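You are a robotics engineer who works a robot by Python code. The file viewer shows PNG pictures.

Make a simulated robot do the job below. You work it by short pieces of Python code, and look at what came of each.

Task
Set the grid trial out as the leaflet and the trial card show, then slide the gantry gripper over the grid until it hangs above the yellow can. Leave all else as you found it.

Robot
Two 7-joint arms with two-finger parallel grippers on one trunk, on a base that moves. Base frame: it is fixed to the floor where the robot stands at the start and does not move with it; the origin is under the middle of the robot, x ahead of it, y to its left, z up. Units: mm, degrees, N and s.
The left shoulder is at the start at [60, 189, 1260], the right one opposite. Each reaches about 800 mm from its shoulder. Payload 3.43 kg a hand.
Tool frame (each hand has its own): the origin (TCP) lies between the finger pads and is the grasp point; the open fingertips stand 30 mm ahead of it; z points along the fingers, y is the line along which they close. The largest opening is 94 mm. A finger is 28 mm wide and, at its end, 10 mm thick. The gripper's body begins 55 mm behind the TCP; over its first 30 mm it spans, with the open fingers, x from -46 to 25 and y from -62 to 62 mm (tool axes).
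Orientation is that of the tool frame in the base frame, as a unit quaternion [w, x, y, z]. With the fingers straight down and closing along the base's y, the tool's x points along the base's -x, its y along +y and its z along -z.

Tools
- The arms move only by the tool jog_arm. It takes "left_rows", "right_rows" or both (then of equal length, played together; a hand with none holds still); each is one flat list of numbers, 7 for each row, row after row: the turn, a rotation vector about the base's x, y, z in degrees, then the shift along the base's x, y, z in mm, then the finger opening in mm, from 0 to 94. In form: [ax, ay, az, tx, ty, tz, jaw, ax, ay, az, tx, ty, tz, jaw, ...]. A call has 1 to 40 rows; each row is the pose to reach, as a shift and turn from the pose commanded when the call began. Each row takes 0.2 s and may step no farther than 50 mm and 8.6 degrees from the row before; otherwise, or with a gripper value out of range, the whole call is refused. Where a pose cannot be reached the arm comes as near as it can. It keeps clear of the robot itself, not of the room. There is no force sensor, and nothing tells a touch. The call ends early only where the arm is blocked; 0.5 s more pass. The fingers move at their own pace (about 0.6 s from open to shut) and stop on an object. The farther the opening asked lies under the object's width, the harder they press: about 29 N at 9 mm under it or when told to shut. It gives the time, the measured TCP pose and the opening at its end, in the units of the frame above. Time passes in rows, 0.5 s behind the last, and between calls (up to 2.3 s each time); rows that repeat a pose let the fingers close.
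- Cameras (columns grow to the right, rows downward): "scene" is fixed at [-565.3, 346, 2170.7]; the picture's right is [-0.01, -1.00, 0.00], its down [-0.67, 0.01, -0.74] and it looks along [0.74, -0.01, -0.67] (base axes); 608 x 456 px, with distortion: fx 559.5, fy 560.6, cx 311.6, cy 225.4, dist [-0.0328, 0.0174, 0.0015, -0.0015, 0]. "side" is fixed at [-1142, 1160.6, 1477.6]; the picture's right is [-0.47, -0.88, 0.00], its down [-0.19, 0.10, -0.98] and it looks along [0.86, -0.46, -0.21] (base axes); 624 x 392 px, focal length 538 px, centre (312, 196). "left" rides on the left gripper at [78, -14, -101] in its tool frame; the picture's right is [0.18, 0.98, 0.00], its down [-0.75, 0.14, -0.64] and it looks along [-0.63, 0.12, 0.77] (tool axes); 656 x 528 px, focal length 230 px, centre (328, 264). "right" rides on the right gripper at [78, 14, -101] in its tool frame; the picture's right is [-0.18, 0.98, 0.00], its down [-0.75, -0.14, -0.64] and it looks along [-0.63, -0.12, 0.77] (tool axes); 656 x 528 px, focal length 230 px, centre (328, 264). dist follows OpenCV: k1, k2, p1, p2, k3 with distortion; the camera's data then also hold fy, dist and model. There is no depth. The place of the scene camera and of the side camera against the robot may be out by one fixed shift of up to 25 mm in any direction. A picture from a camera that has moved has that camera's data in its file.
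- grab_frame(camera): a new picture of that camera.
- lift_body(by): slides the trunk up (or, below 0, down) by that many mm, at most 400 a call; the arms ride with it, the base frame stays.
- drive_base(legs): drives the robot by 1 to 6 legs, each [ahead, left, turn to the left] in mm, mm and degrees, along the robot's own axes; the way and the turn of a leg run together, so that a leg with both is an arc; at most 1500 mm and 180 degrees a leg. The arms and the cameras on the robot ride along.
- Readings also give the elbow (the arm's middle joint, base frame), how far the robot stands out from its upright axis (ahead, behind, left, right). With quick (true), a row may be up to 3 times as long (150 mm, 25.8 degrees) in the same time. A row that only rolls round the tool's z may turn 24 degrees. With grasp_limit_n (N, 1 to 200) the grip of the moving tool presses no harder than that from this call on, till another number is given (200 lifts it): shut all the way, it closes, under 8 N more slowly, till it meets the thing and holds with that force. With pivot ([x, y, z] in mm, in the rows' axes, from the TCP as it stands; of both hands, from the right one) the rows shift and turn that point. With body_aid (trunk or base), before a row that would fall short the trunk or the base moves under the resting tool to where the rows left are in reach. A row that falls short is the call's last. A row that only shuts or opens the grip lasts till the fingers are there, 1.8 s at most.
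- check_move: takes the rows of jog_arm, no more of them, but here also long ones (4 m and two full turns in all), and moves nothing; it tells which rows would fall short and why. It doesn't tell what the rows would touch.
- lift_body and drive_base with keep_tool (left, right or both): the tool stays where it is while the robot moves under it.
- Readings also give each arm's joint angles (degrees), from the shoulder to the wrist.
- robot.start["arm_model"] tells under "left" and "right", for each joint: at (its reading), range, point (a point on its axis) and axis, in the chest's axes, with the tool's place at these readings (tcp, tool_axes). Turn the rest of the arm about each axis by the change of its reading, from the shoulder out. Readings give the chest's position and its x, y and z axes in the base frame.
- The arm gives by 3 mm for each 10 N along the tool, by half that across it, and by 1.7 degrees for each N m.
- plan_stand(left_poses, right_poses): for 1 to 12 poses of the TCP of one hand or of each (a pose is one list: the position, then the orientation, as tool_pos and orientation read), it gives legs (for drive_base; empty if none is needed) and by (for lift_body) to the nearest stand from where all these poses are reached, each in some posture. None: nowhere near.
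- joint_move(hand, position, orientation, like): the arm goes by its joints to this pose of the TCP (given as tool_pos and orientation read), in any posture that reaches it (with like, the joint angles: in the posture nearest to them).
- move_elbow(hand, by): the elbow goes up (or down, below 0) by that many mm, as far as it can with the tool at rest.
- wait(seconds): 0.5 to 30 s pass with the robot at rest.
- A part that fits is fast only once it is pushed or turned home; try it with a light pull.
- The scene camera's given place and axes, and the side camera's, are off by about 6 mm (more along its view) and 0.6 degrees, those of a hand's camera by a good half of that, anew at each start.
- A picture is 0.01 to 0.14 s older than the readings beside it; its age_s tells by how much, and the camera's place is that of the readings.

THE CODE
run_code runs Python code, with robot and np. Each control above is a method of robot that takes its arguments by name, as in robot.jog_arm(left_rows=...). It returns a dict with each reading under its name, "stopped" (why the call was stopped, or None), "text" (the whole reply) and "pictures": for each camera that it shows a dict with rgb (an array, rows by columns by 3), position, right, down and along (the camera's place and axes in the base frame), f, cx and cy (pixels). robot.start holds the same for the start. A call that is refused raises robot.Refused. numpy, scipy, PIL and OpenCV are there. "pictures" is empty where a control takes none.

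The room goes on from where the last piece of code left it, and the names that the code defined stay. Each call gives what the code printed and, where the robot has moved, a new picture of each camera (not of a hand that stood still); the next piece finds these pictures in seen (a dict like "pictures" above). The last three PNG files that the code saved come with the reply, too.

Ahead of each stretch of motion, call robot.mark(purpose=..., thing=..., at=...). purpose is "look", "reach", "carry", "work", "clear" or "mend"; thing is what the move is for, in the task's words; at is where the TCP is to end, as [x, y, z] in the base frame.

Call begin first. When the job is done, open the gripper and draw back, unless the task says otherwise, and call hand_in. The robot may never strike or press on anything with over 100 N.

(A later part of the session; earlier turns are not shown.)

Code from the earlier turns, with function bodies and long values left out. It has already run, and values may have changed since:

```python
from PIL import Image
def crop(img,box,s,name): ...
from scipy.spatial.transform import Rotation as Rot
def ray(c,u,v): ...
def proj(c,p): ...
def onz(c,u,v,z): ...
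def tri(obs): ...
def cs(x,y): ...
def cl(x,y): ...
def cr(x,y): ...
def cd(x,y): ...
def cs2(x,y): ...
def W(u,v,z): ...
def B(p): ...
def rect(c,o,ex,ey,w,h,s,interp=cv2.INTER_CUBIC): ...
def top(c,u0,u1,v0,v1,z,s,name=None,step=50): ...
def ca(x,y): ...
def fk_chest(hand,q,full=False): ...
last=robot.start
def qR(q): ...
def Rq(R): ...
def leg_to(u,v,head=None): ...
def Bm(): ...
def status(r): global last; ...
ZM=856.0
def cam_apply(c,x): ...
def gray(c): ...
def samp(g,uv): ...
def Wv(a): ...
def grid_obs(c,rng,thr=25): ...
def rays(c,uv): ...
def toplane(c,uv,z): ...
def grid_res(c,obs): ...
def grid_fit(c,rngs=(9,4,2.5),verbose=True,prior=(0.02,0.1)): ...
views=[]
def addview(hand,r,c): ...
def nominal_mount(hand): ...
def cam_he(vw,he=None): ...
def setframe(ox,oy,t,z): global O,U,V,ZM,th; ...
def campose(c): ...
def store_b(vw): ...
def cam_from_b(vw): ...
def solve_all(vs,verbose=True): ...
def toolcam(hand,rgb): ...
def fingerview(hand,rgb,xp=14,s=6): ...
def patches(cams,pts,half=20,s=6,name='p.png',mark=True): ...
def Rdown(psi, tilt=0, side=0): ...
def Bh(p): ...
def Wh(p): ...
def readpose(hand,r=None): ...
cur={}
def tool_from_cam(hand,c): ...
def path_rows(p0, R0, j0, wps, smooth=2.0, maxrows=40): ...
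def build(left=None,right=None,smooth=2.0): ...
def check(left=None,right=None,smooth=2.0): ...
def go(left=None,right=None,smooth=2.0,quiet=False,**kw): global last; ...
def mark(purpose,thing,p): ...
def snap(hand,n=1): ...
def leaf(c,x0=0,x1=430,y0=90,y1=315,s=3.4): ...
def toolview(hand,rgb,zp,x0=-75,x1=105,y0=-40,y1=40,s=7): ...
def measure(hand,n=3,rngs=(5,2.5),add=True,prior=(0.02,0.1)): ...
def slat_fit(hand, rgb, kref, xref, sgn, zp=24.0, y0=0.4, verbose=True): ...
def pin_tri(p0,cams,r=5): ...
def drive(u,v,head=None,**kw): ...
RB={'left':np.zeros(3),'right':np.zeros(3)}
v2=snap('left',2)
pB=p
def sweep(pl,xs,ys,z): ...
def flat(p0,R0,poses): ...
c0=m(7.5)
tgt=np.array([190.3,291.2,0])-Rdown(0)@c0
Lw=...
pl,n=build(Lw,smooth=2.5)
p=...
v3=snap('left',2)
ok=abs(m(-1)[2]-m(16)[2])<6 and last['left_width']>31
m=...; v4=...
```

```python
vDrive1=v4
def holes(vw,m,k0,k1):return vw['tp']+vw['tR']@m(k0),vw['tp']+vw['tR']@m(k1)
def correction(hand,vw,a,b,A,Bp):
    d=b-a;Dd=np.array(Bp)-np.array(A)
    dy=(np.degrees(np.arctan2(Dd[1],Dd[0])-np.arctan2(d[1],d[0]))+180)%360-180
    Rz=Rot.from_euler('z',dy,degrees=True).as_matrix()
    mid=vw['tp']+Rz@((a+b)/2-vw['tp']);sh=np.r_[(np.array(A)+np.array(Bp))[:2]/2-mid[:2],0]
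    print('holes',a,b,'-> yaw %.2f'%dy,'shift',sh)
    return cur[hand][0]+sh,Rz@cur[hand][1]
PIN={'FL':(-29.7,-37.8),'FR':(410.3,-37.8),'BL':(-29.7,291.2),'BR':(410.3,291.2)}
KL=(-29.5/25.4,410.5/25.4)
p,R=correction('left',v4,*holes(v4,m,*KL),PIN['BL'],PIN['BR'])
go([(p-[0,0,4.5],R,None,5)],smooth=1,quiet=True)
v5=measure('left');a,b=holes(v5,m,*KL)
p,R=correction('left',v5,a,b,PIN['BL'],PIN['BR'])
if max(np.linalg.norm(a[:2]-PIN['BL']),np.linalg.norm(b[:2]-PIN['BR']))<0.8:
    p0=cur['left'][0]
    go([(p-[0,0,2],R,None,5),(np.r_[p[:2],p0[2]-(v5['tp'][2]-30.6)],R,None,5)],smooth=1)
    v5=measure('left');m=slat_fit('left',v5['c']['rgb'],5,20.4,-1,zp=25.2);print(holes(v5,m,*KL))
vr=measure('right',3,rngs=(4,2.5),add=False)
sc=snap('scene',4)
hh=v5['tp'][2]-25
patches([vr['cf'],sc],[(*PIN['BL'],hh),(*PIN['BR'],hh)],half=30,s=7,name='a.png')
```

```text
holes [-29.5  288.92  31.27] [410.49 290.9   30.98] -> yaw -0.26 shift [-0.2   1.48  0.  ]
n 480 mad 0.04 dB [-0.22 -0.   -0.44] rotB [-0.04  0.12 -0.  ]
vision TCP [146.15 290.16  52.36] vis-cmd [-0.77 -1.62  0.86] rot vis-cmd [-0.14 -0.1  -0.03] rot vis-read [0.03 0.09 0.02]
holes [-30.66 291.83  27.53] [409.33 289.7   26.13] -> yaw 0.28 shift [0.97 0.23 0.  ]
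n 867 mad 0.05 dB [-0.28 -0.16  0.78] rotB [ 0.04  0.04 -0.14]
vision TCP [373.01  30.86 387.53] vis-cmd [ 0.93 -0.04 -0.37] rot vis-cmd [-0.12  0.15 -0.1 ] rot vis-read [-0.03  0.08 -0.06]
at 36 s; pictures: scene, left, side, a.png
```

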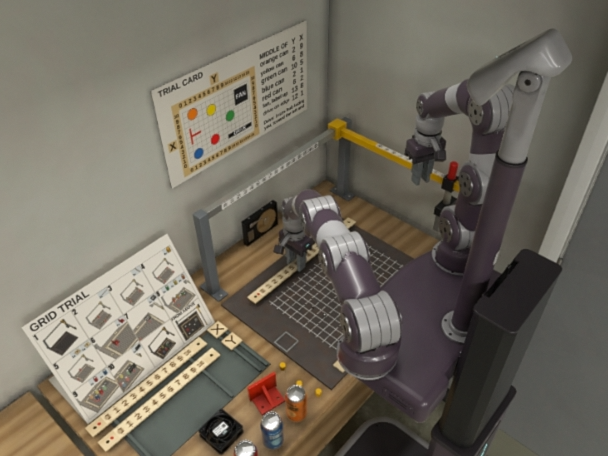

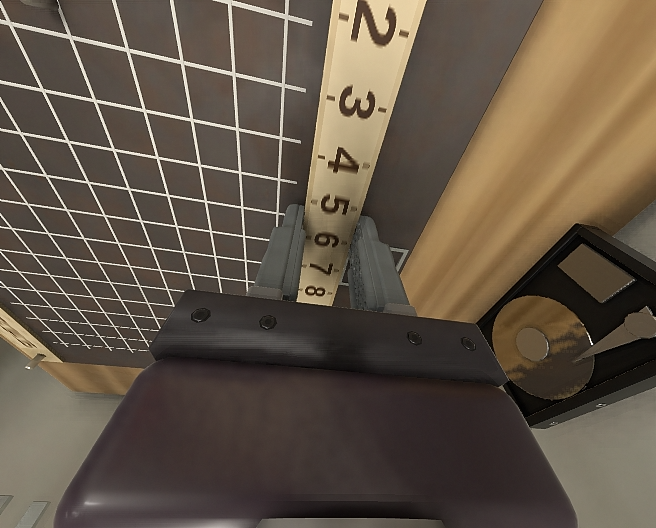

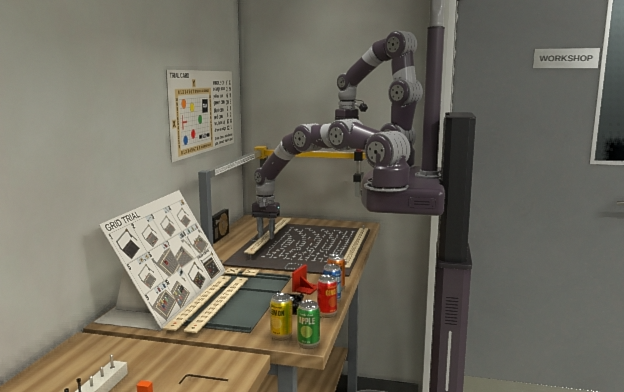

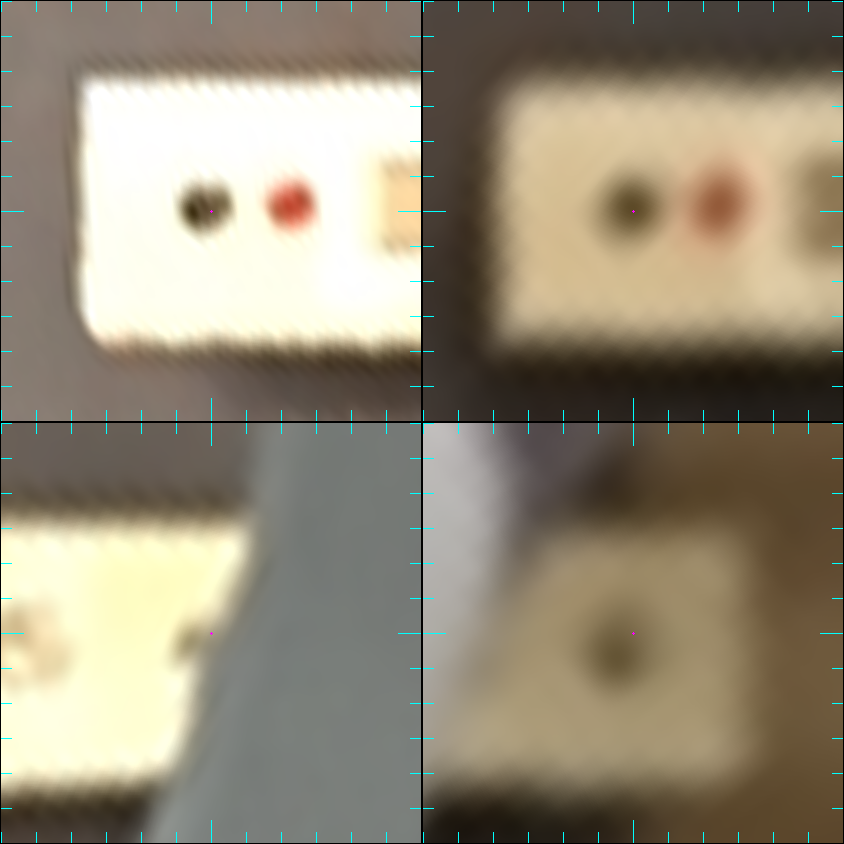

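```python
go([(p-[0,0,1],R,None,5)],smooth=0.5,quiet=True)
v5=measure('left');a,b=holes(v5,m,*KL)
p,R=correction('left',v5,a,b,PIN['BL'],PIN['BR'])
if max(np.linalg.norm(a[:2]-PIN['BL']),np.linalg.norm(b[:2]-PIN['BR']))<0.9:
    p0=cur['left'][0];p=(p+p0)/2
    go([(p-[0,0,6],None,None,4),(np.r_[p[:2],p0[2]-(v5['tp'][2]-30.6)],None,None,6)],smooth=1)
    v5=measure('left');m=slat_fit('left',v5['c']['rgb'],5,20.4,-1,zp=25.2);print(holes(v5,m,*KL))
vr=measure('right',3,rngs=(4,2.5),add=False)
sc=snap('scene',4)
hh=v5['tp'][2]-25
patches([vr['cf'],sc],[(*PIN['BL'],hh),(*PIN['BR'],hh)],half=30,s=7,name='a.png')
```

```text
n 475 mad 0.04 dB [-0.56 -1.09  0.63] rotB [ 0.15 -0.01  0.03]
vision TCP [146.75 290.99  51.37] vis-cmd [-1.13 -1.01  0.87] rot vis-cmd [-0.12 -0.05  0.13] rot vis-read [ 0.14 -0.08 -0.05]
holes [-30.08 291.32  26.7 ] [409.91 292.57  24.91] -> yaw -0.16 shift [ 0.38 -0.62  0.  ]
n 867 mad 0.05 dB [-0.31 -0.27  0.81] rotB [ 0.05  0.04 -0.14]
vision TCP [372.98  30.63 387.58] vis-cmd [ 0.89 -0.27 -0.32] rot vis-cmd [-0.11  0.14 -0.1 ] rot vis-read [-0.02  0.07 -0.06]
at 37 s; pictures: scene, side, a.png
```

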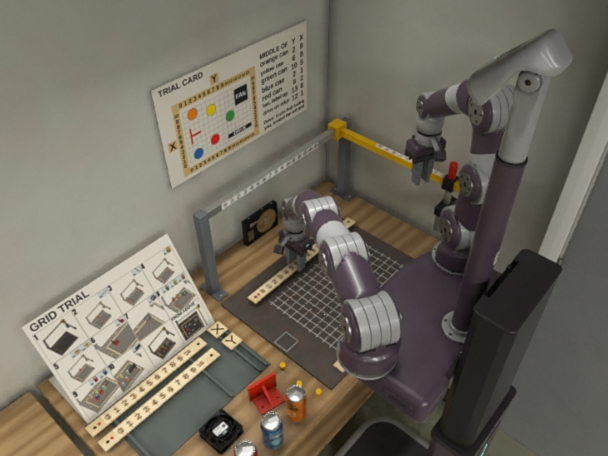

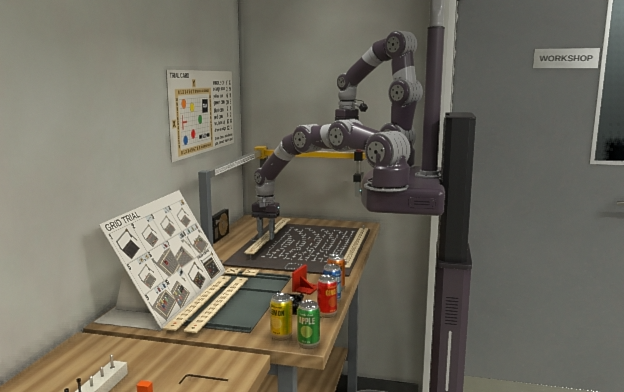

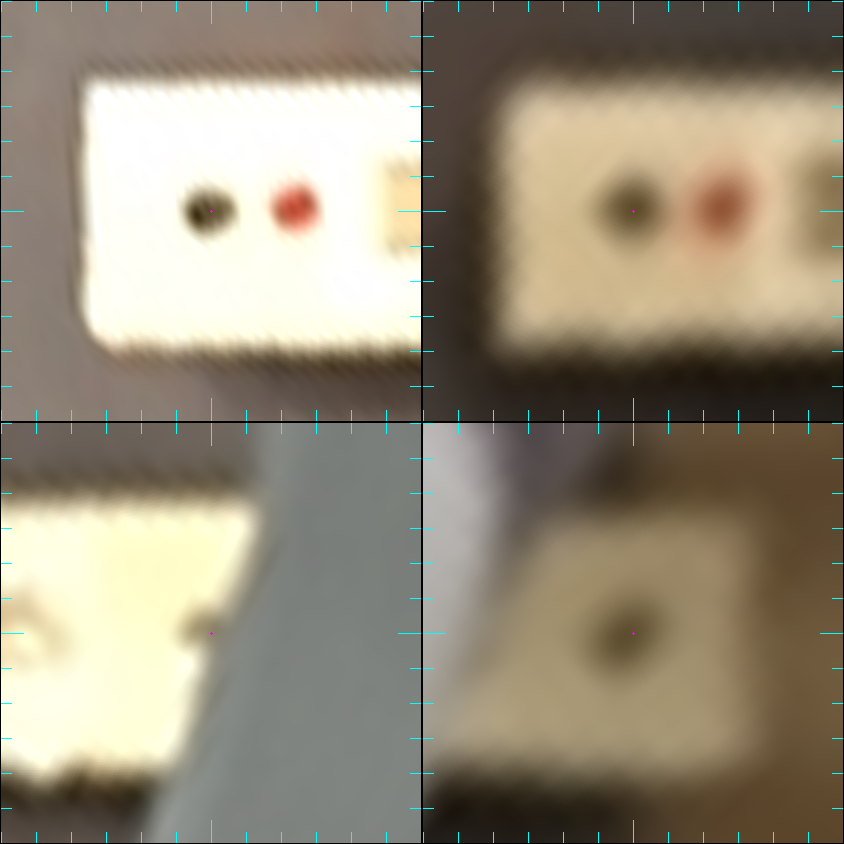

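```python
p0=cur['left'][0];p=p0+[0.3,-0.45,0];R=Rot.from_euler('z',-0.06,degrees=True).as_matrix()@cur['left'][1]
go([(p-[0,0,1],R,None,4),(p-[0,0,8],R,None,3.5),(p-[0,0,20.6],R,None,6)],smooth=0.5)
v5=measure('left');m=slat_fit('left',v5['c']['rgb'],5,20.4,-1,zp=25.2);print(holes(v5,m,*KL))
vr=measure('right',3,rngs=(4,2.5),add=False)
sc=snap('scene',4)
hh=v5['tp'][2]-25
patches([vr['cf'],sc],[(*PIN['BL'],hh),(*PIN['BR'],hh)],half=30,s=7,name='a.png')
```

```text
stopped None t 38.1 robot [  57.14 -232.66] 48.3 chest z 1259.6
left [148.93 290.53 888.1 ] psi -0.05 z [   0.    0. -100.] w 32.8 [-30.8, 82.4, 6.4, 43.4, 0.0, 47.8, -59.1]
right [ 374.61   30.75 1245.  ] psi 64.71 z [  -0.1   -0.2 -100. ] w 20.0 [31.7, -10.4, 7.4, 128.0, 0.0, 55.1, -6.3]
left rows 5 read-cmd [ 0.75 -1.02  1.8 ]
n 417 mad 0.04 dB [-0.58 -0.63  0.88] rotB [0.11 0.06 0.08]
vision TCP [147.85 290.78  31.18] vis-cmd [-0.33 -0.78  1.28] rot vis-cmd [-0.01  0.07  0.09] rot vis-read [-0.01  0.07  0.1 ]
slat n 12 q [20.31  0.85 25.26 -0.    0.28 12.11] rms px 0.24
(array([-28.99, 291.46,   6.9 ]), array([411.  , 291.87,   4.22]))
n 867 mad 0.05 dB [-0.47 -0.05  0.78] rotB [ 0.04  0.03 -0.14]
vision TCP [372.97  30.84 387.55] vis-cmd [ 0.88 -0.06 -0.35] rot vis-cmd [-0.11  0.14 -0.1 ] rot vis-read [-0.02  0.07 -0.06]
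at 38 s; pictures: scene, left, side, a.png
```

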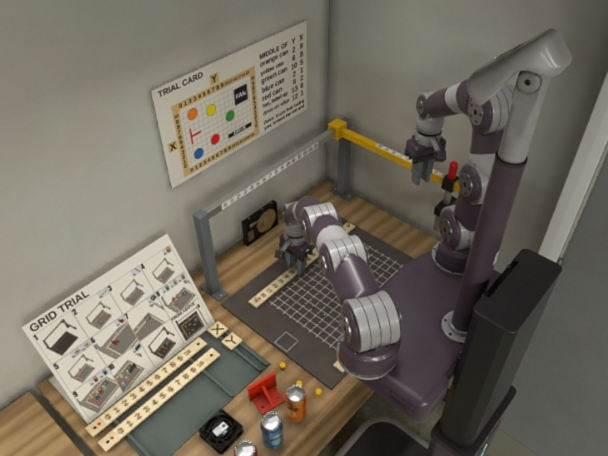

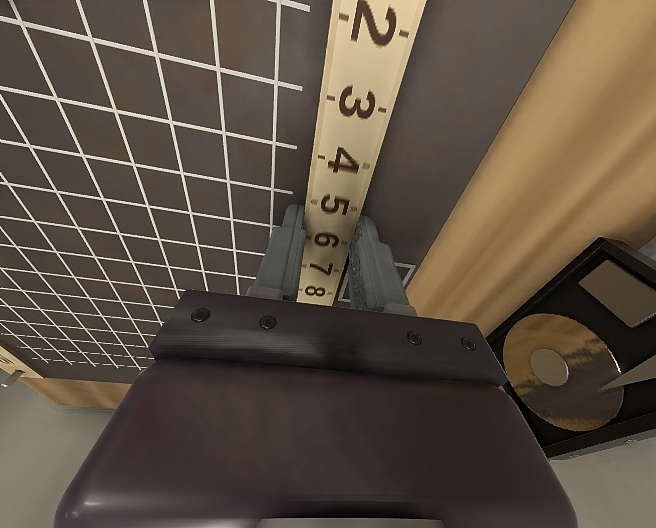

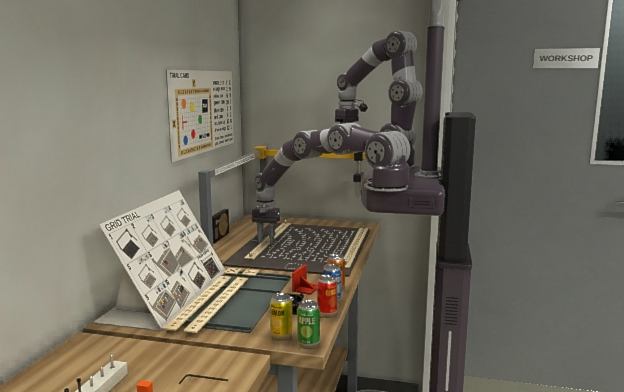

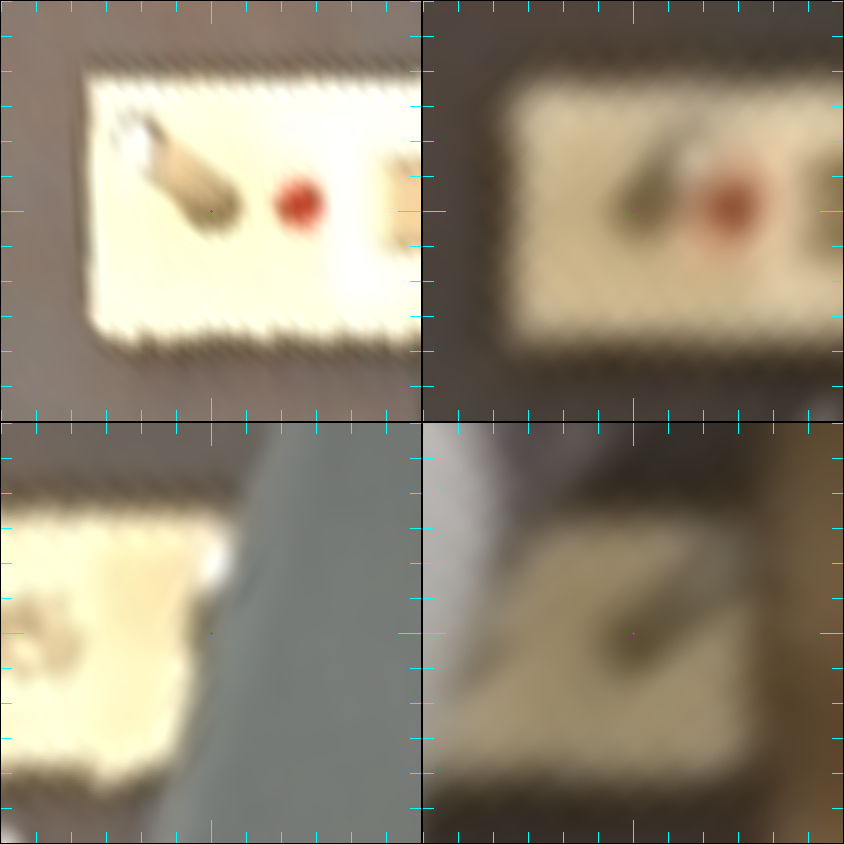

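```python
vDrive2=v5
OBS={}
def box(name,c,half,R=np.eye(3)):OBS[name]=('b',np.array(c,float),np.array(half,float),R)
def cyl(name,u,v,r,h0,h1):OBS[name]=('c',np.array([u,v,(h0+h1)/2]),r,(h1-h0)/2)
def sdf(o,p):
    if o[0]=='b':q=abs((p-o[1])@o[3])-o[2]
    else:d=p-o[1];q=np.stack([np.hypot(d[:,0],d[:,1])-o[2],abs(d[:,2])-o[3]],1)
    return np.linalg.norm(np.maximum(q,0),axis=1)+np.minimum(q.max(1),0)
Rx=lambda a:Rot.from_euler('x',a,degrees=True).as_matrix();Rz=lambda a:Rot.from_euler('z',a,degrees=True).as_matrix()
box('leaflet',(-368,406+2,128),(214,2,153),Rx(-30))
box('postL',(-76,438,155),(17,17,160));box('postR',(545,438,155),(17,17,160));box('rail',(235,438,298),(310,12,14))
box('garm',(503,190,298),(12,260,12));cyl('redknob',500,8,11,300,372);cyl('blackknob',503,-57,10,300,360);box('ggrip',(500,8,225),(45,14,70))
box('wallB',(0,650,500),(2000,100,1500));box('wallR',(665,0,500),(100,2000,1500))
cyl('orange',-217,-40,27,-4,103);cyl('blue',-304,-45,27,-4,103);cyl('red',-389,-50,27,-4,103);cyl('yellow',-535,35,27,-4,103);cyl('green',-558,-42,27,-4,103)
box('fan',(-372,65,9),(40,40,13));box('bracket',(-225,48,26),(40,28,30),Rz(-13));box('drive',(195,510,46),(74,13,51))
for k,(a,b) in PIN.items():cyl('pin'+k,a,b,3.3,0,21)
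def boxpts(lo,hi,st=12):
    g=np.meshgrid(*[np.linspace(a,b,max(2,int(np.ceil((b-a)/st))+1)) for a,b in zip(lo,hi)]);return np.stack([x.ravel() for x in g],1)
def handpts(hand,j):
    s=-1 if hand=='left' else 1;P_=[]
    for sg in (-1,1):
        for lo,hi in (((-14,j/2,2),(14,j/2+10,30)),((-14,j/2,-55),(14,j/2+15,2))):P_.append(boxpts(lo,hi,7)*[1,sg,1])
    P_+=[boxpts((-46,-62,-85),(25,62,-55)),boxpts((-46,-62,-112),(30,62,-85)),boxpts((70,s*14-18,-135),(112,s*14+18,-92))]
    a=np.linspace(0,2*np.pi,16,endpoint=False)
    for z in range(-112,-246,-15):P_.append(np.stack([42*np.cos(a),42*np.sin(a),0*a+z],1))
    return np.vstack(P_)
def clear(hand,wps,held=None,skip=(),smooth=2.5,lim=35,start=None):
    pl=path_rows(*(start or cur[hand]),wps,smooth);out={}
    for i,(p,R,j) in enumerate(pl):
        for nm,pts_ in (('hand',handpts(hand,j)),('held',held)):
            if pts_ is None:continue
            q=p+pts_@R.T
            for k,o in OBS.items():
                if k in skip:continue
                d=sdf(o,q).min()
                if d<out.get((nm,k),(lim,))[0]:out[(nm,k)]=(round(float(d),1),i+1)
    print('rows',len(pl),'clearances',out)
p=cur['left'][0]
Lw=[(p+[0,0,30],None,None,25),((40,275,100),None,None,44),((-370,245,105),Rdown(0),None,44),((-408.5,245.3,85),Rdown(0),44,35)]
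clear('left',Lw,start=(p,cur['left'][1],45))
mark('clear','second long slat',p+[0,0,30])
go([(None,None,45)],smooth=0.5,quiet=True)
mark('reach','short slat',(-408.5,245.3,33))
go(Lw,smooth=2.5)
vC=snap('left',3);print(tool_from_cam('left',vC['cf'])[0])
top(vC['cf'],-540,-230,170,380,ZM+9.3,4.4,'a.png')
Image.fromarray(leaf(vC['cf'],y0=0)).save('b.png')
```

```text
rows 17 clearances {}
stopped None t 43.8 robot [  57.2  -232.73] 48.3 chest z 1259.2
left [-407.31  244.85  943.2 ] psi -0.05 z [   0.4   -0.  -100. ] w 44.3 [33.7, 61.4, 16.3, 62.4, 0.6, 39.8, -124.2]
right [ 373.12   29.56 1245.3 ] psi 64.71 z [   0.    0. -100.] w 20.0 [31.6, -10.3, 7.4, 127.9, 0.0, 55.1, -6.3]
left rows 17 read-cmd [ 1.19 -0.45  1.8 ]
[-407.24  244.92   88.53]
at 44 s; pictures: scene, left, side, a.png, b.png
```

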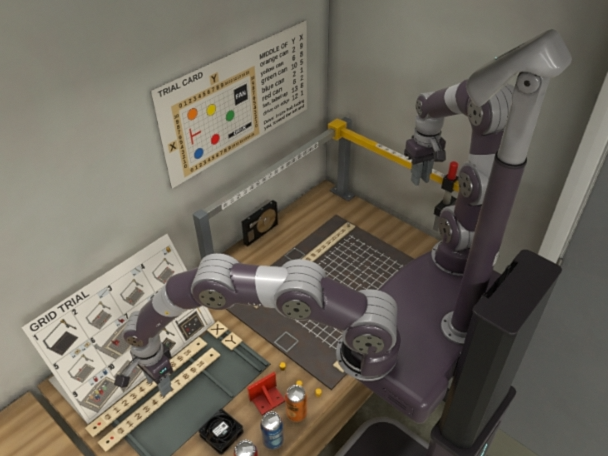

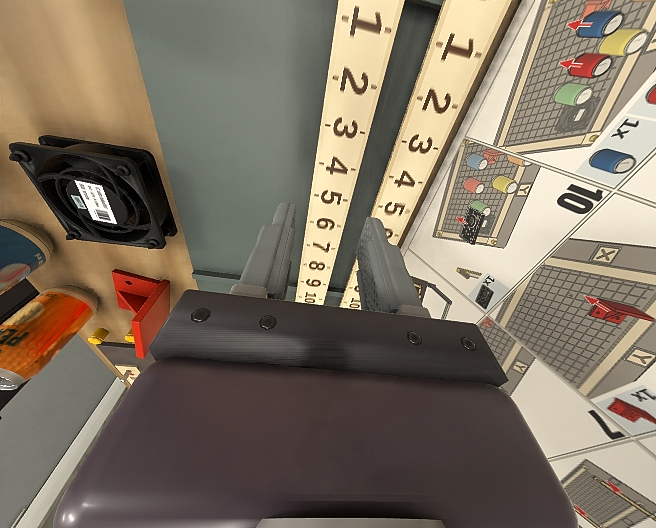

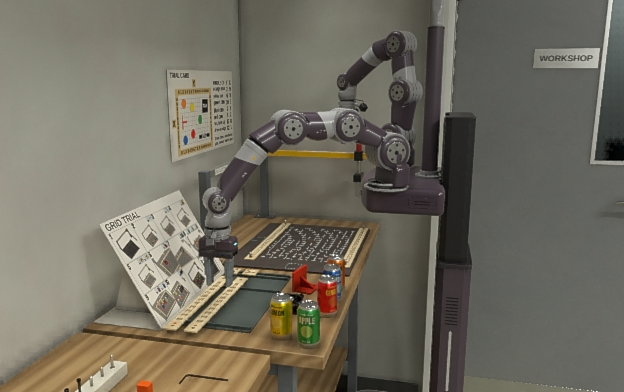

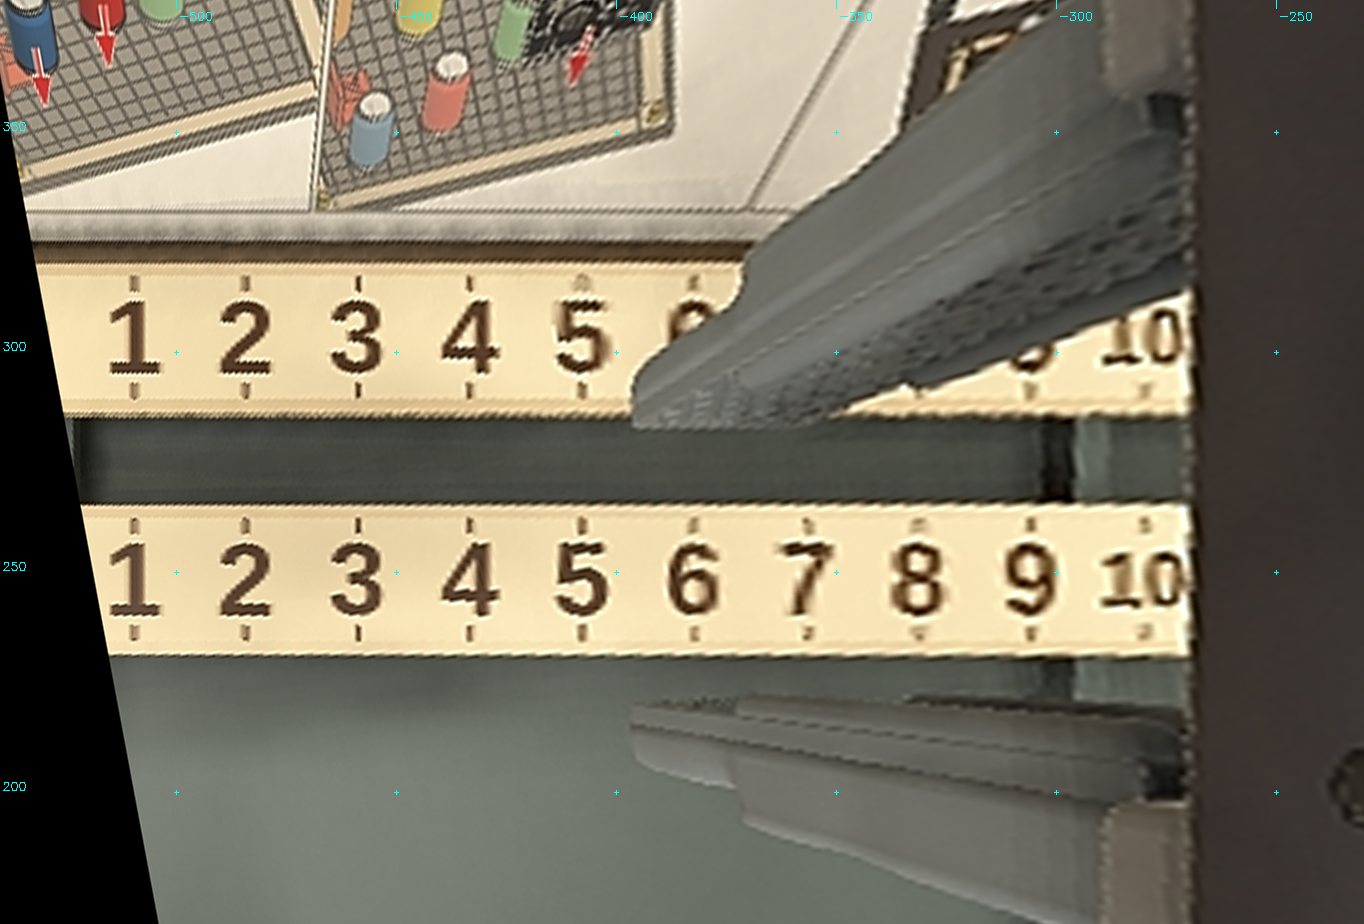

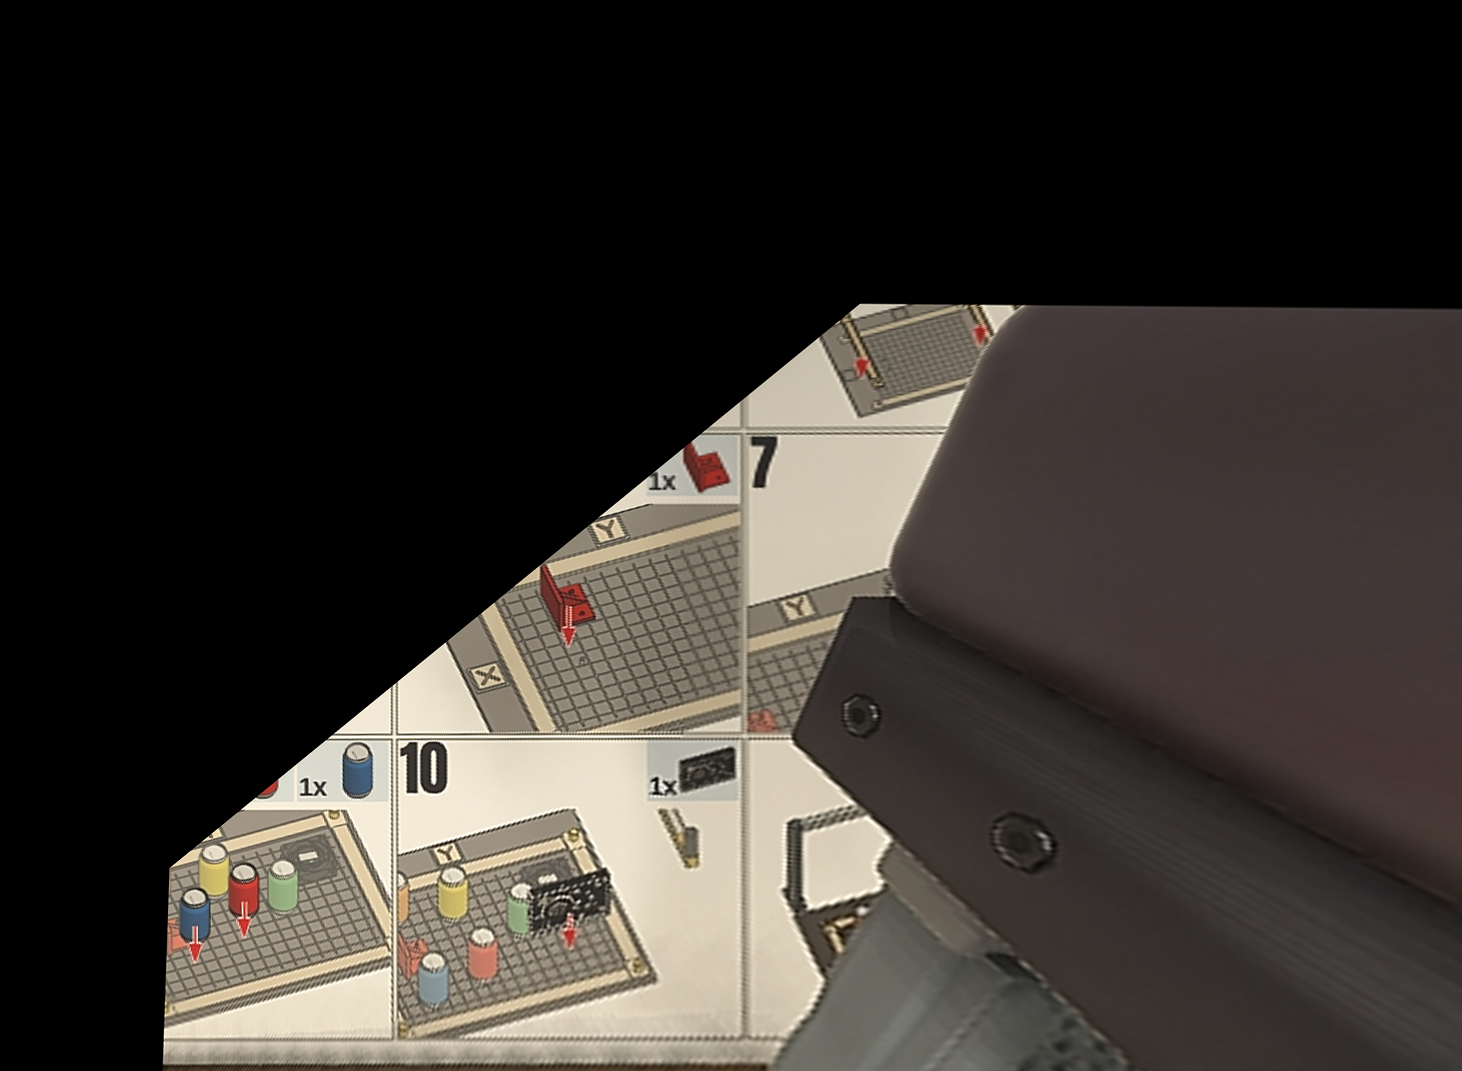

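```python
def slat_grasp(vw,kref,xref,sgn,zp,y0,kgrip,psi):
    m=slat_fit('left',vw['c']['rgb'],kref,xref,sgn,zp=zp,y0=y0)
    Rr=Bm()@vw['R'];g=Rr@m(kgrip);d=Rr@(m(kgrip+1)-m(kgrip))*sgn
    print('rel',g,'slat dir',np.degrees(np.arctan2(-d[1],-d[0])))
    Rt=Rdown(psi);return cur['left'][0]+g-Rt@[0,0.7,24.0],Rt
p,R=slat_grasp(vC,5,0.7,-1,79,3.2,5,0);print(p,cur['left'][0])
assert abs(p-[-408.5,247,31]).max()<4
go([(p+[0,0,18],R,44,25),(p,None,44,12)],smooth=1.5,quiet=True)
go([(None,None,22)],smooth=0.5)
v2=snap('left',2);m=slat_fit('left',v2['c']['rgb'],5,0,-1,zp=24)
pC=p
c0=m(5);tgt=np.array([-29.7,126.7,0])-Rdown(90)@c0;tgt[2]=55;print(tgt)
SL=boxpts((-182,-17,24),(182,18,27.5),10)
Lw=[(pC+[0,0,12],None,None,12),(pC+[15,-10,50],None,None,30),((-190,195,105),Rdown(15),None,44),((-60,145,95),Rdown(62),None,44),(tgt+[0,0,14],Rdown(90),None,35),(tgt,Rdown(90),None,15)]
clear('left',Lw,SL);r=check(Lw)
Image.fromarray(leaf(v2['cf'],y0=0)).save('b.png')
```

```text
slat n 12 q [ 1.26  3.16 78.99 -0.03 -0.06 12.23] rms px 0.14
rel [ -0.91   3.12 -79.  ] slat dir -0.017412056894340458
[-409.41  247.72   30.  ] [-408.5  245.3   85. ]
stopped None t 46.5 robot [  57.2  -232.73] 48.3 chest z 1259.2
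left [-408.4   248.03  888.9 ] psi -0.05 z [   0.6    0.  -100. ] w 32.8 [33.7, 71.3, 15.3, 55.1, 0.6, 38.4, -124.2]
right [ 373.05   29.64 1245.3 ] psi 64.71 z [   0.    0. -100.] w 20.0 [31.6, -10.3, 7.4, 127.9, 0.0, 55.1, -6.3]
left rows 2 read-cmd [1.01 0.31 2.5 ]
slat n 9 q [-0.44  0.78 23.1  -0.04  0.23 12.21] rms px 0.08
[-28.92 126.26  55.  ]
rows 20 clearances {('held', 'bracket'): (13.7, 13), ('held', 'orange'): (24.4, 13), ('held', 'pinBL'): (6.5, 20), ('held', 'pinFL'): (6.5, 20)}
20 every row is in reach
at 47 s; pictures: scene, left, side, b.png
```

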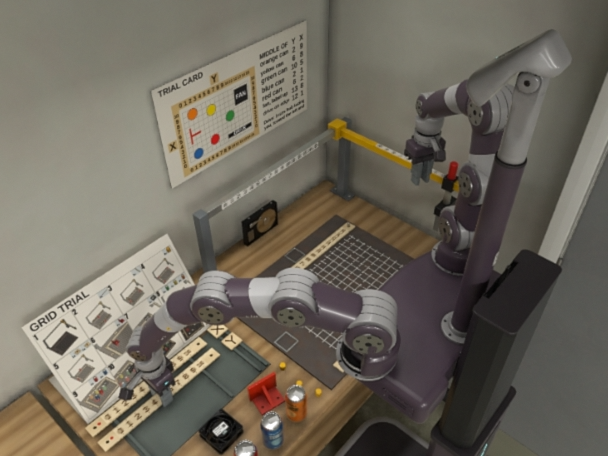

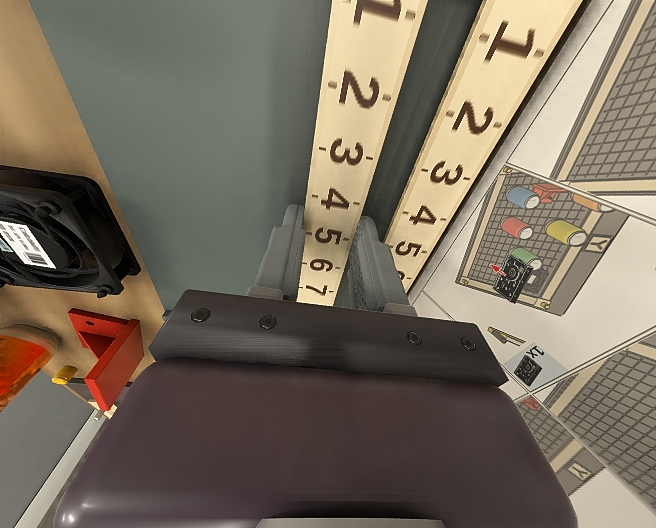

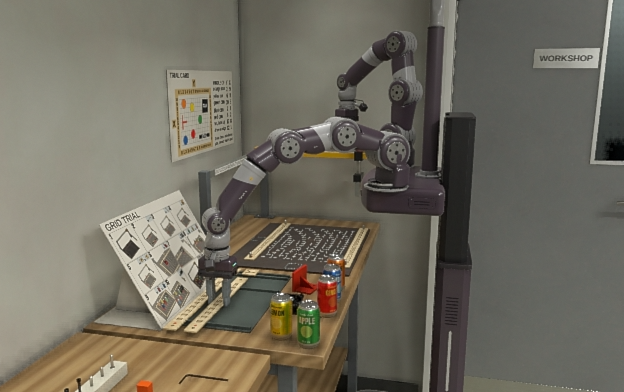

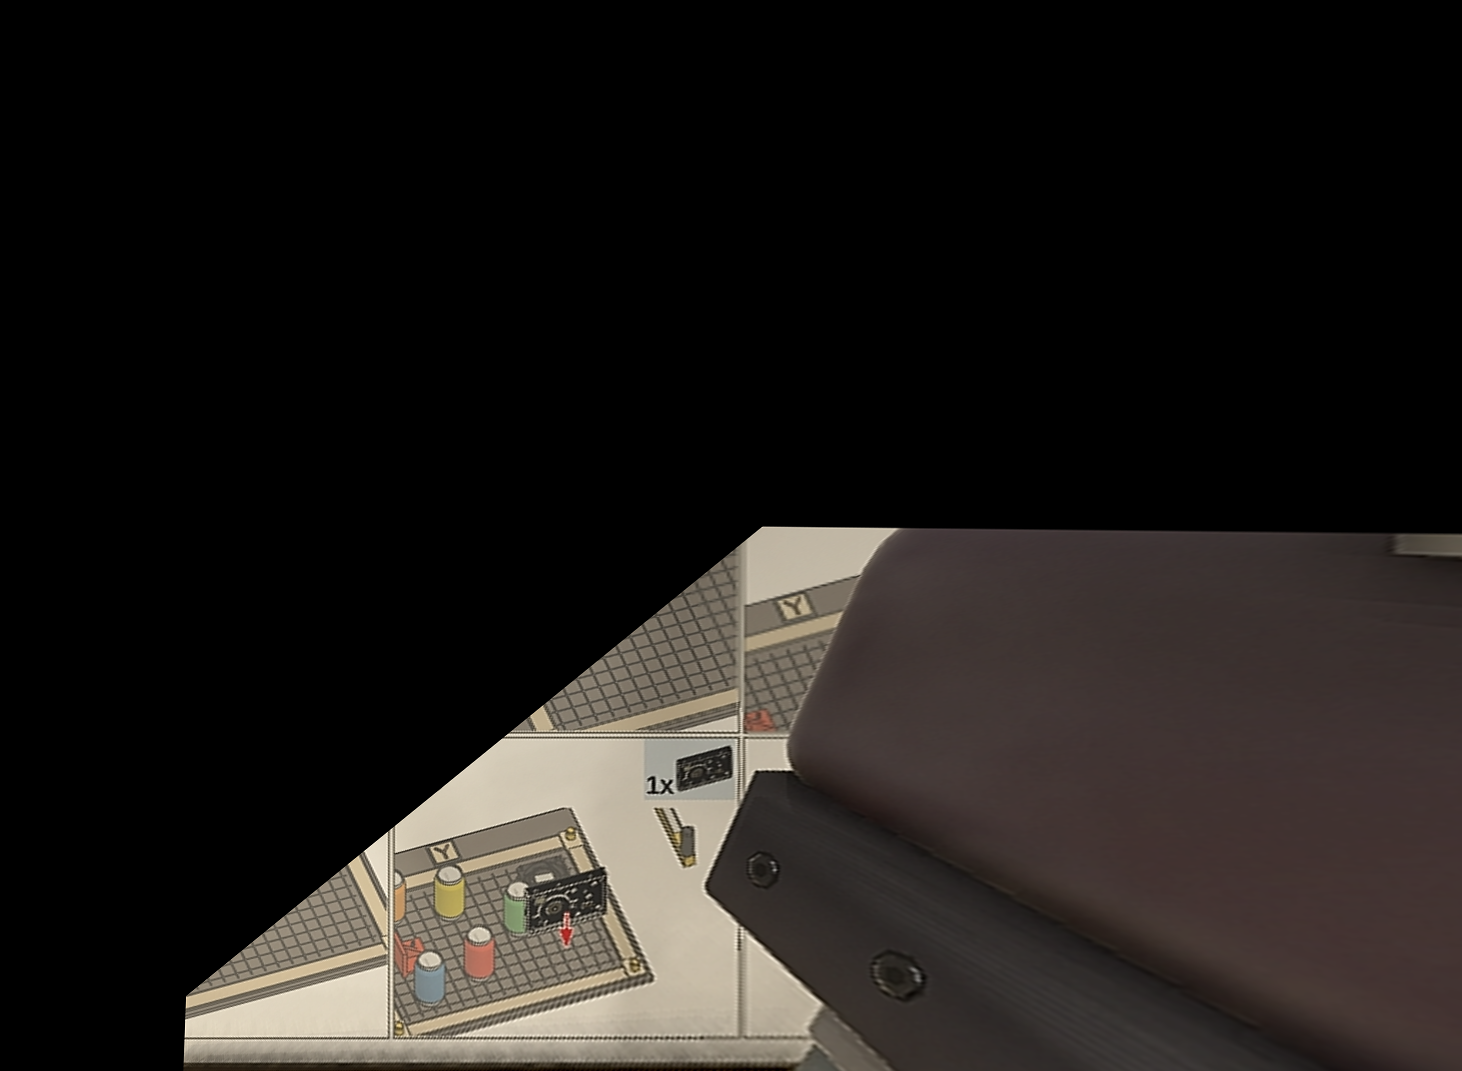

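```python
tgt[2]=53
Lw=[(pC+[0,0,12],None,None,12),(pC+[15,-10,50],None,None,30),((-190,205,112),Rdown(12),None,44),((-50,155,105),Rdown(58),None,44),(tgt+[0,0,16],Rdown(90),None,35),(tgt,Rdown(90),None,12)]
clear('left',Lw,SL)
mark('carry','short slat',tgt-[0,0,22])
go(Lw,smooth=2.5)
KS=(-37.5/25.4,291.5/25.4)
v4=measure('left');m=slat_fit('left',v4['c']['rgb'],5,-0.4,-1,zp=23.1)
a,b=holes(v4,m,*KS);p,R=correction('left',v4,a,b,PIN['FL'],PIN['BL'])
```

```text
rows 21 clearances {('held', 'bracket'): (23.1, 13), ('held', 'pinBL'): (4.5, 21), ('held', 'pinFL'): (4.5, 21)}
stopped None t 51.3 robot [  57.2  -232.73] 48.3 chest z 1260.9
left [-27.98 126.5  910.7 ] psi 89.94 z [  -0.1    0.7 -100. ] w 32.8 [-18.8, 39.7, 37.4, 99.4, -1.5, 3.2, 20.4]
right [ 373.08   31.27 1244.3 ] psi 64.71 z [  -0.1   -0.2 -100. ] w 20.0 [31.6, -10.7, 8.3, 127.5, 0.0, 55.0, -6.3]
left rows 21 read-cmd [0.93 0.24 1.3 ]
n 358 mad 0.04 dB [ 0.11 -0.6  -0.72] rotB [-0.03 -0.02  0.02]
vision TCP [-28.11 126.82  54.22] vis-cmd [0.8  0.56 1.22] rot vis-cmd [0.32 0.03 0.02] rot vis-read [-0.09 -0.04  0.08]
slat n 7 q [-0.42  0.81 23.04 -0.08  0.41 12.17] rms px 0.07
holes [-28.65 -37.13  31.44] [-29.23 291.87  30.93] -> yaw -0.10 shift [-0.76 -0.68  0.  ]
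at 51 s; pictures: scene, left, side
```

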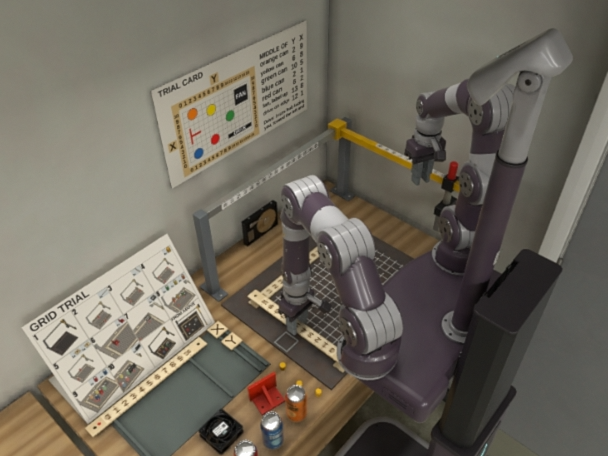

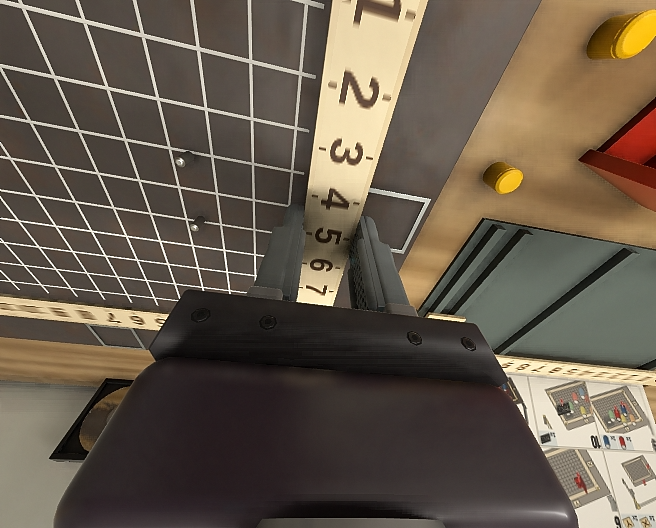

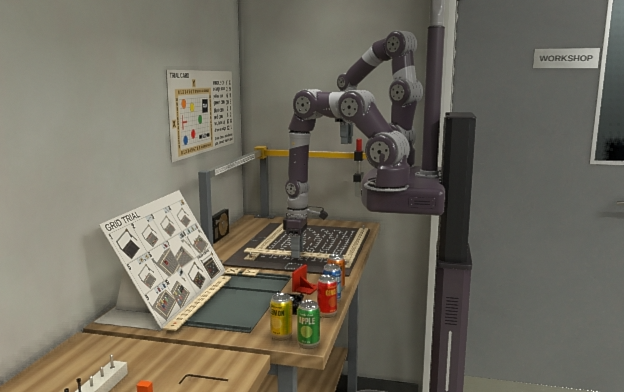

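```python
vP1=v4
def slat_lower(p,R,m,K,A,Bp,fit,tol=1.05):
    R=Rot.from_rotvec(0.5*Rot.from_matrix(R@cur['left'][1].T).as_rotvec()).as_matrix()@cur['left'][1]
    go([(p-[0,0,4],R,None,5)],smooth=0.5,quiet=True)
    v5=measure('left');a,b=holes(v5,m,*K);p,R=correction('left',v5,a,b,A,Bp)
    if max(np.linalg.norm(a[:2]-A),np.linalg.norm(b[:2]-Bp))<tol:
        p0=cur['left'][0];p=(p+p0)/2
        go([(p-[0,0,7],None,None,4),(np.r_[p[:2],p0[2]-(v5['tp'][2]-30.7)],None,None,6)],smooth=0.5)
        v5=measure('left');m=slat_fit('left',v5['c']['rgb'],*fit);print(holes(v5,m,*K))
    vr=snap('right',3);vr['cf']=grid_fit(vr['cf'],rngs=(4,2.5))[0];sc=snap('scene',4);hh=v5['tp'][2]-fit[-1]
    patches([vr['cf'],sc],[(*A,hh),(*Bp,hh)],half=30,s=7,name='a.png')
    return v5,p,R
v5,p,R=slat_lower(p,R,m,KS,PIN['FL'],PIN['BL'],(5,-0.4,-1,23.1))
```

```text
n 346 mad 0.04 dB [-0.6  -0.03 -1.13] rotB [-0.09  0.04  0.06]
vision TCP [-28.89 125.71  50.25] vis-cmd [0.78 0.13 1.25] rot vis-cmd [0.28 0.02 0.02] rot vis-read [-0.13 -0.05  0.03]
holes [-29.57 -38.25  27.58] [-29.85 290.75  26.83] -> yaw -0.05 shift [0.01 0.45 0.  ]
stopped None t 53.9 robot [  57.2  -232.73] 48.3 chest z 1261.2
left [-28.38 124.68 889.  ] psi 89.94 z [   0.1    0.6 -100. ] w 32.8 [-18.5, 43.6, 38.1, 96.5, -1.2, 1.5, 19.6]
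right [ 375.12   29.87 1244.4 ] psi 64.71 z [  -0.4   -0.2 -100. ] w 20.0 [31.6, -10.7, 8.4, 127.5, 0.0, 54.9, -6.3]
left rows 5 read-cmd [ 1.29 -1.13  3.15]
n 303 mad 0.03 dB [ 0.43 -0.23 -0.81] rotB [-0.04  0.02 -0.05]
vision TCP [-29.17 126.07  32.8 ] vis-cmd [0.5  0.26 3.35] rot vis-cmd [ 0.3   0.03 -0.05] rot vis-read [-0.06  0.07 -0.04]
slat n 8 q [-0.42  0.79 23.11 -0.06  0.37 12.19] rms px 0.08
(array([-30.07, -37.9 ,   9.89]), array([-29.87, 291.1 ,   9.48]))
n 867 mad 0.05 dB [-1.9   1.05  0.09] rotB [-0.   -0.03 -0.07]
at 54 s; pictures: scene, left, side, a.png
```

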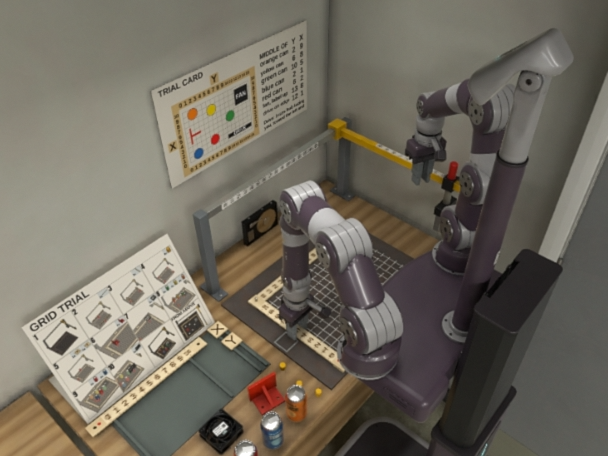

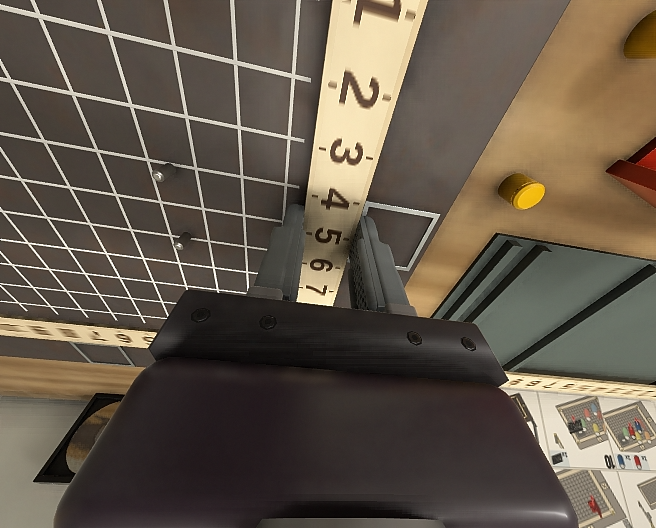

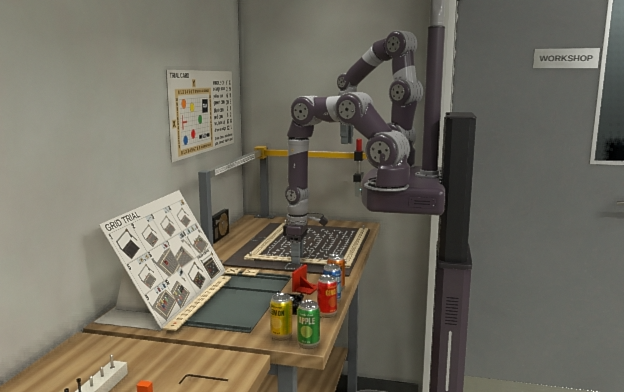

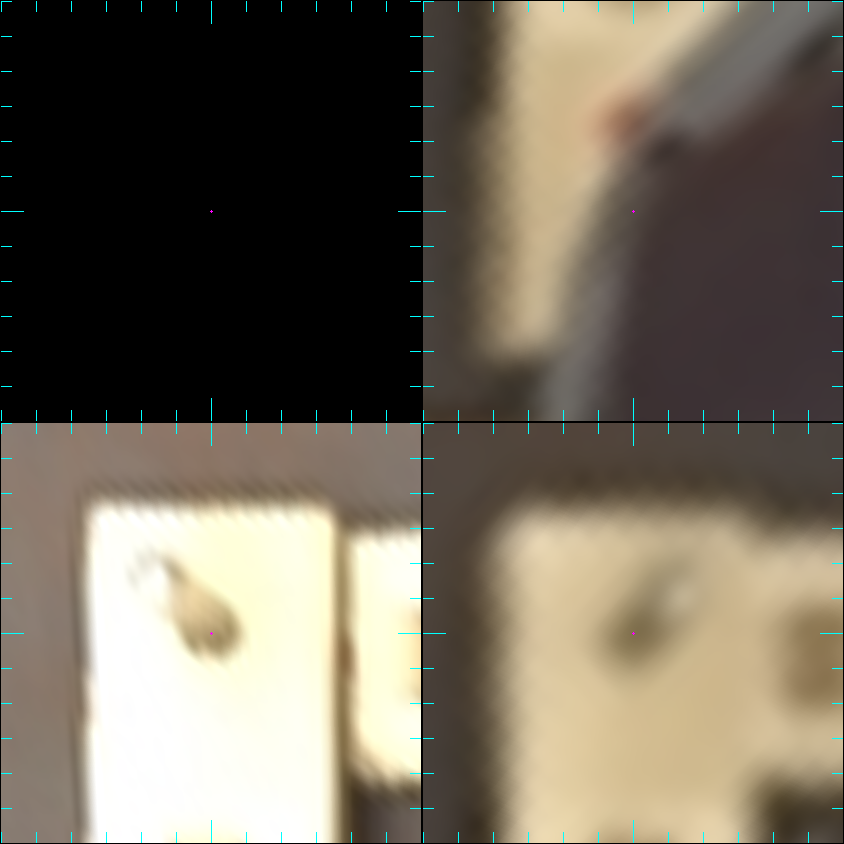

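```python
vP2=v5
for o in ([(views[0]['cf'],231,97),(views[1]['cf'],305,140)],[(views[3]['cf'],249,12),(views[4]['cf'],272,47)]):
    p,e=tri(o);print('door frame',Bh(p),e)
p=cur['left'][0]
Lw=[(p+[0,0,32],None,None,25),((-120,170,105),Rdown(62),None,44),((-385,285,100),Rdown(2),None,44),((-408.5,300.5,72),Rdown(0),41,30)]
clear('left',Lw+[((-408.5,301,32),None,None)],start=(p,cur['left'][1],45));r=check(Lw+[((-408.5,302,31),None,None)])
mark('clear','short slat',p+[0,0,30])
go([(None,None,45)],smooth=0.5,quiet=True)
mark('reach','last short slat',(-408.5,301.5,33))
go(Lw,smooth=2.5)
vD=snap('left',3);print(tool_from_cam('left',vD['cf'])[0])
top(vD['cf'],-520,-300,250,370,ZM+9.3,6,'a.png',10)
Image.fromarray(leaf(vD['cf'],y0=0)).save('b.png')
```

```text
door frame [ 496.22 -331.   -942.2 ] [1.0, 0.9]
door frame [ 466.55 -305.48 -803.53] [0.6, 0.5]
rows 18 clearances {('hand', 'leaflet'): (1.3, 18)}
17 every row is in reach
stopped None t 59.6 robot [  57.2  -232.73] 48.3 chest z 1260.6
left [-408.25  299.45  930.8 ] psi 0.16 z [   0.7   -0.2 -100. ] w 41.0 [30.5, 77.5, 6.3, 44.8, 0.3, 51.6, -120.4]
right [ 373.39   30.61 1244.  ] psi 64.71 z [   0.    0. -100.] w 20.0 [31.7, -10.8, 8.3, 127.6, 0.0, 55.0, -6.3]
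left rows 17 read-cmd [ 0.25 -1.05  2.4 ]
[-408.12  298.41   73.35]
at 60 s; pictures: scene, left, side, a.png, b.png
```

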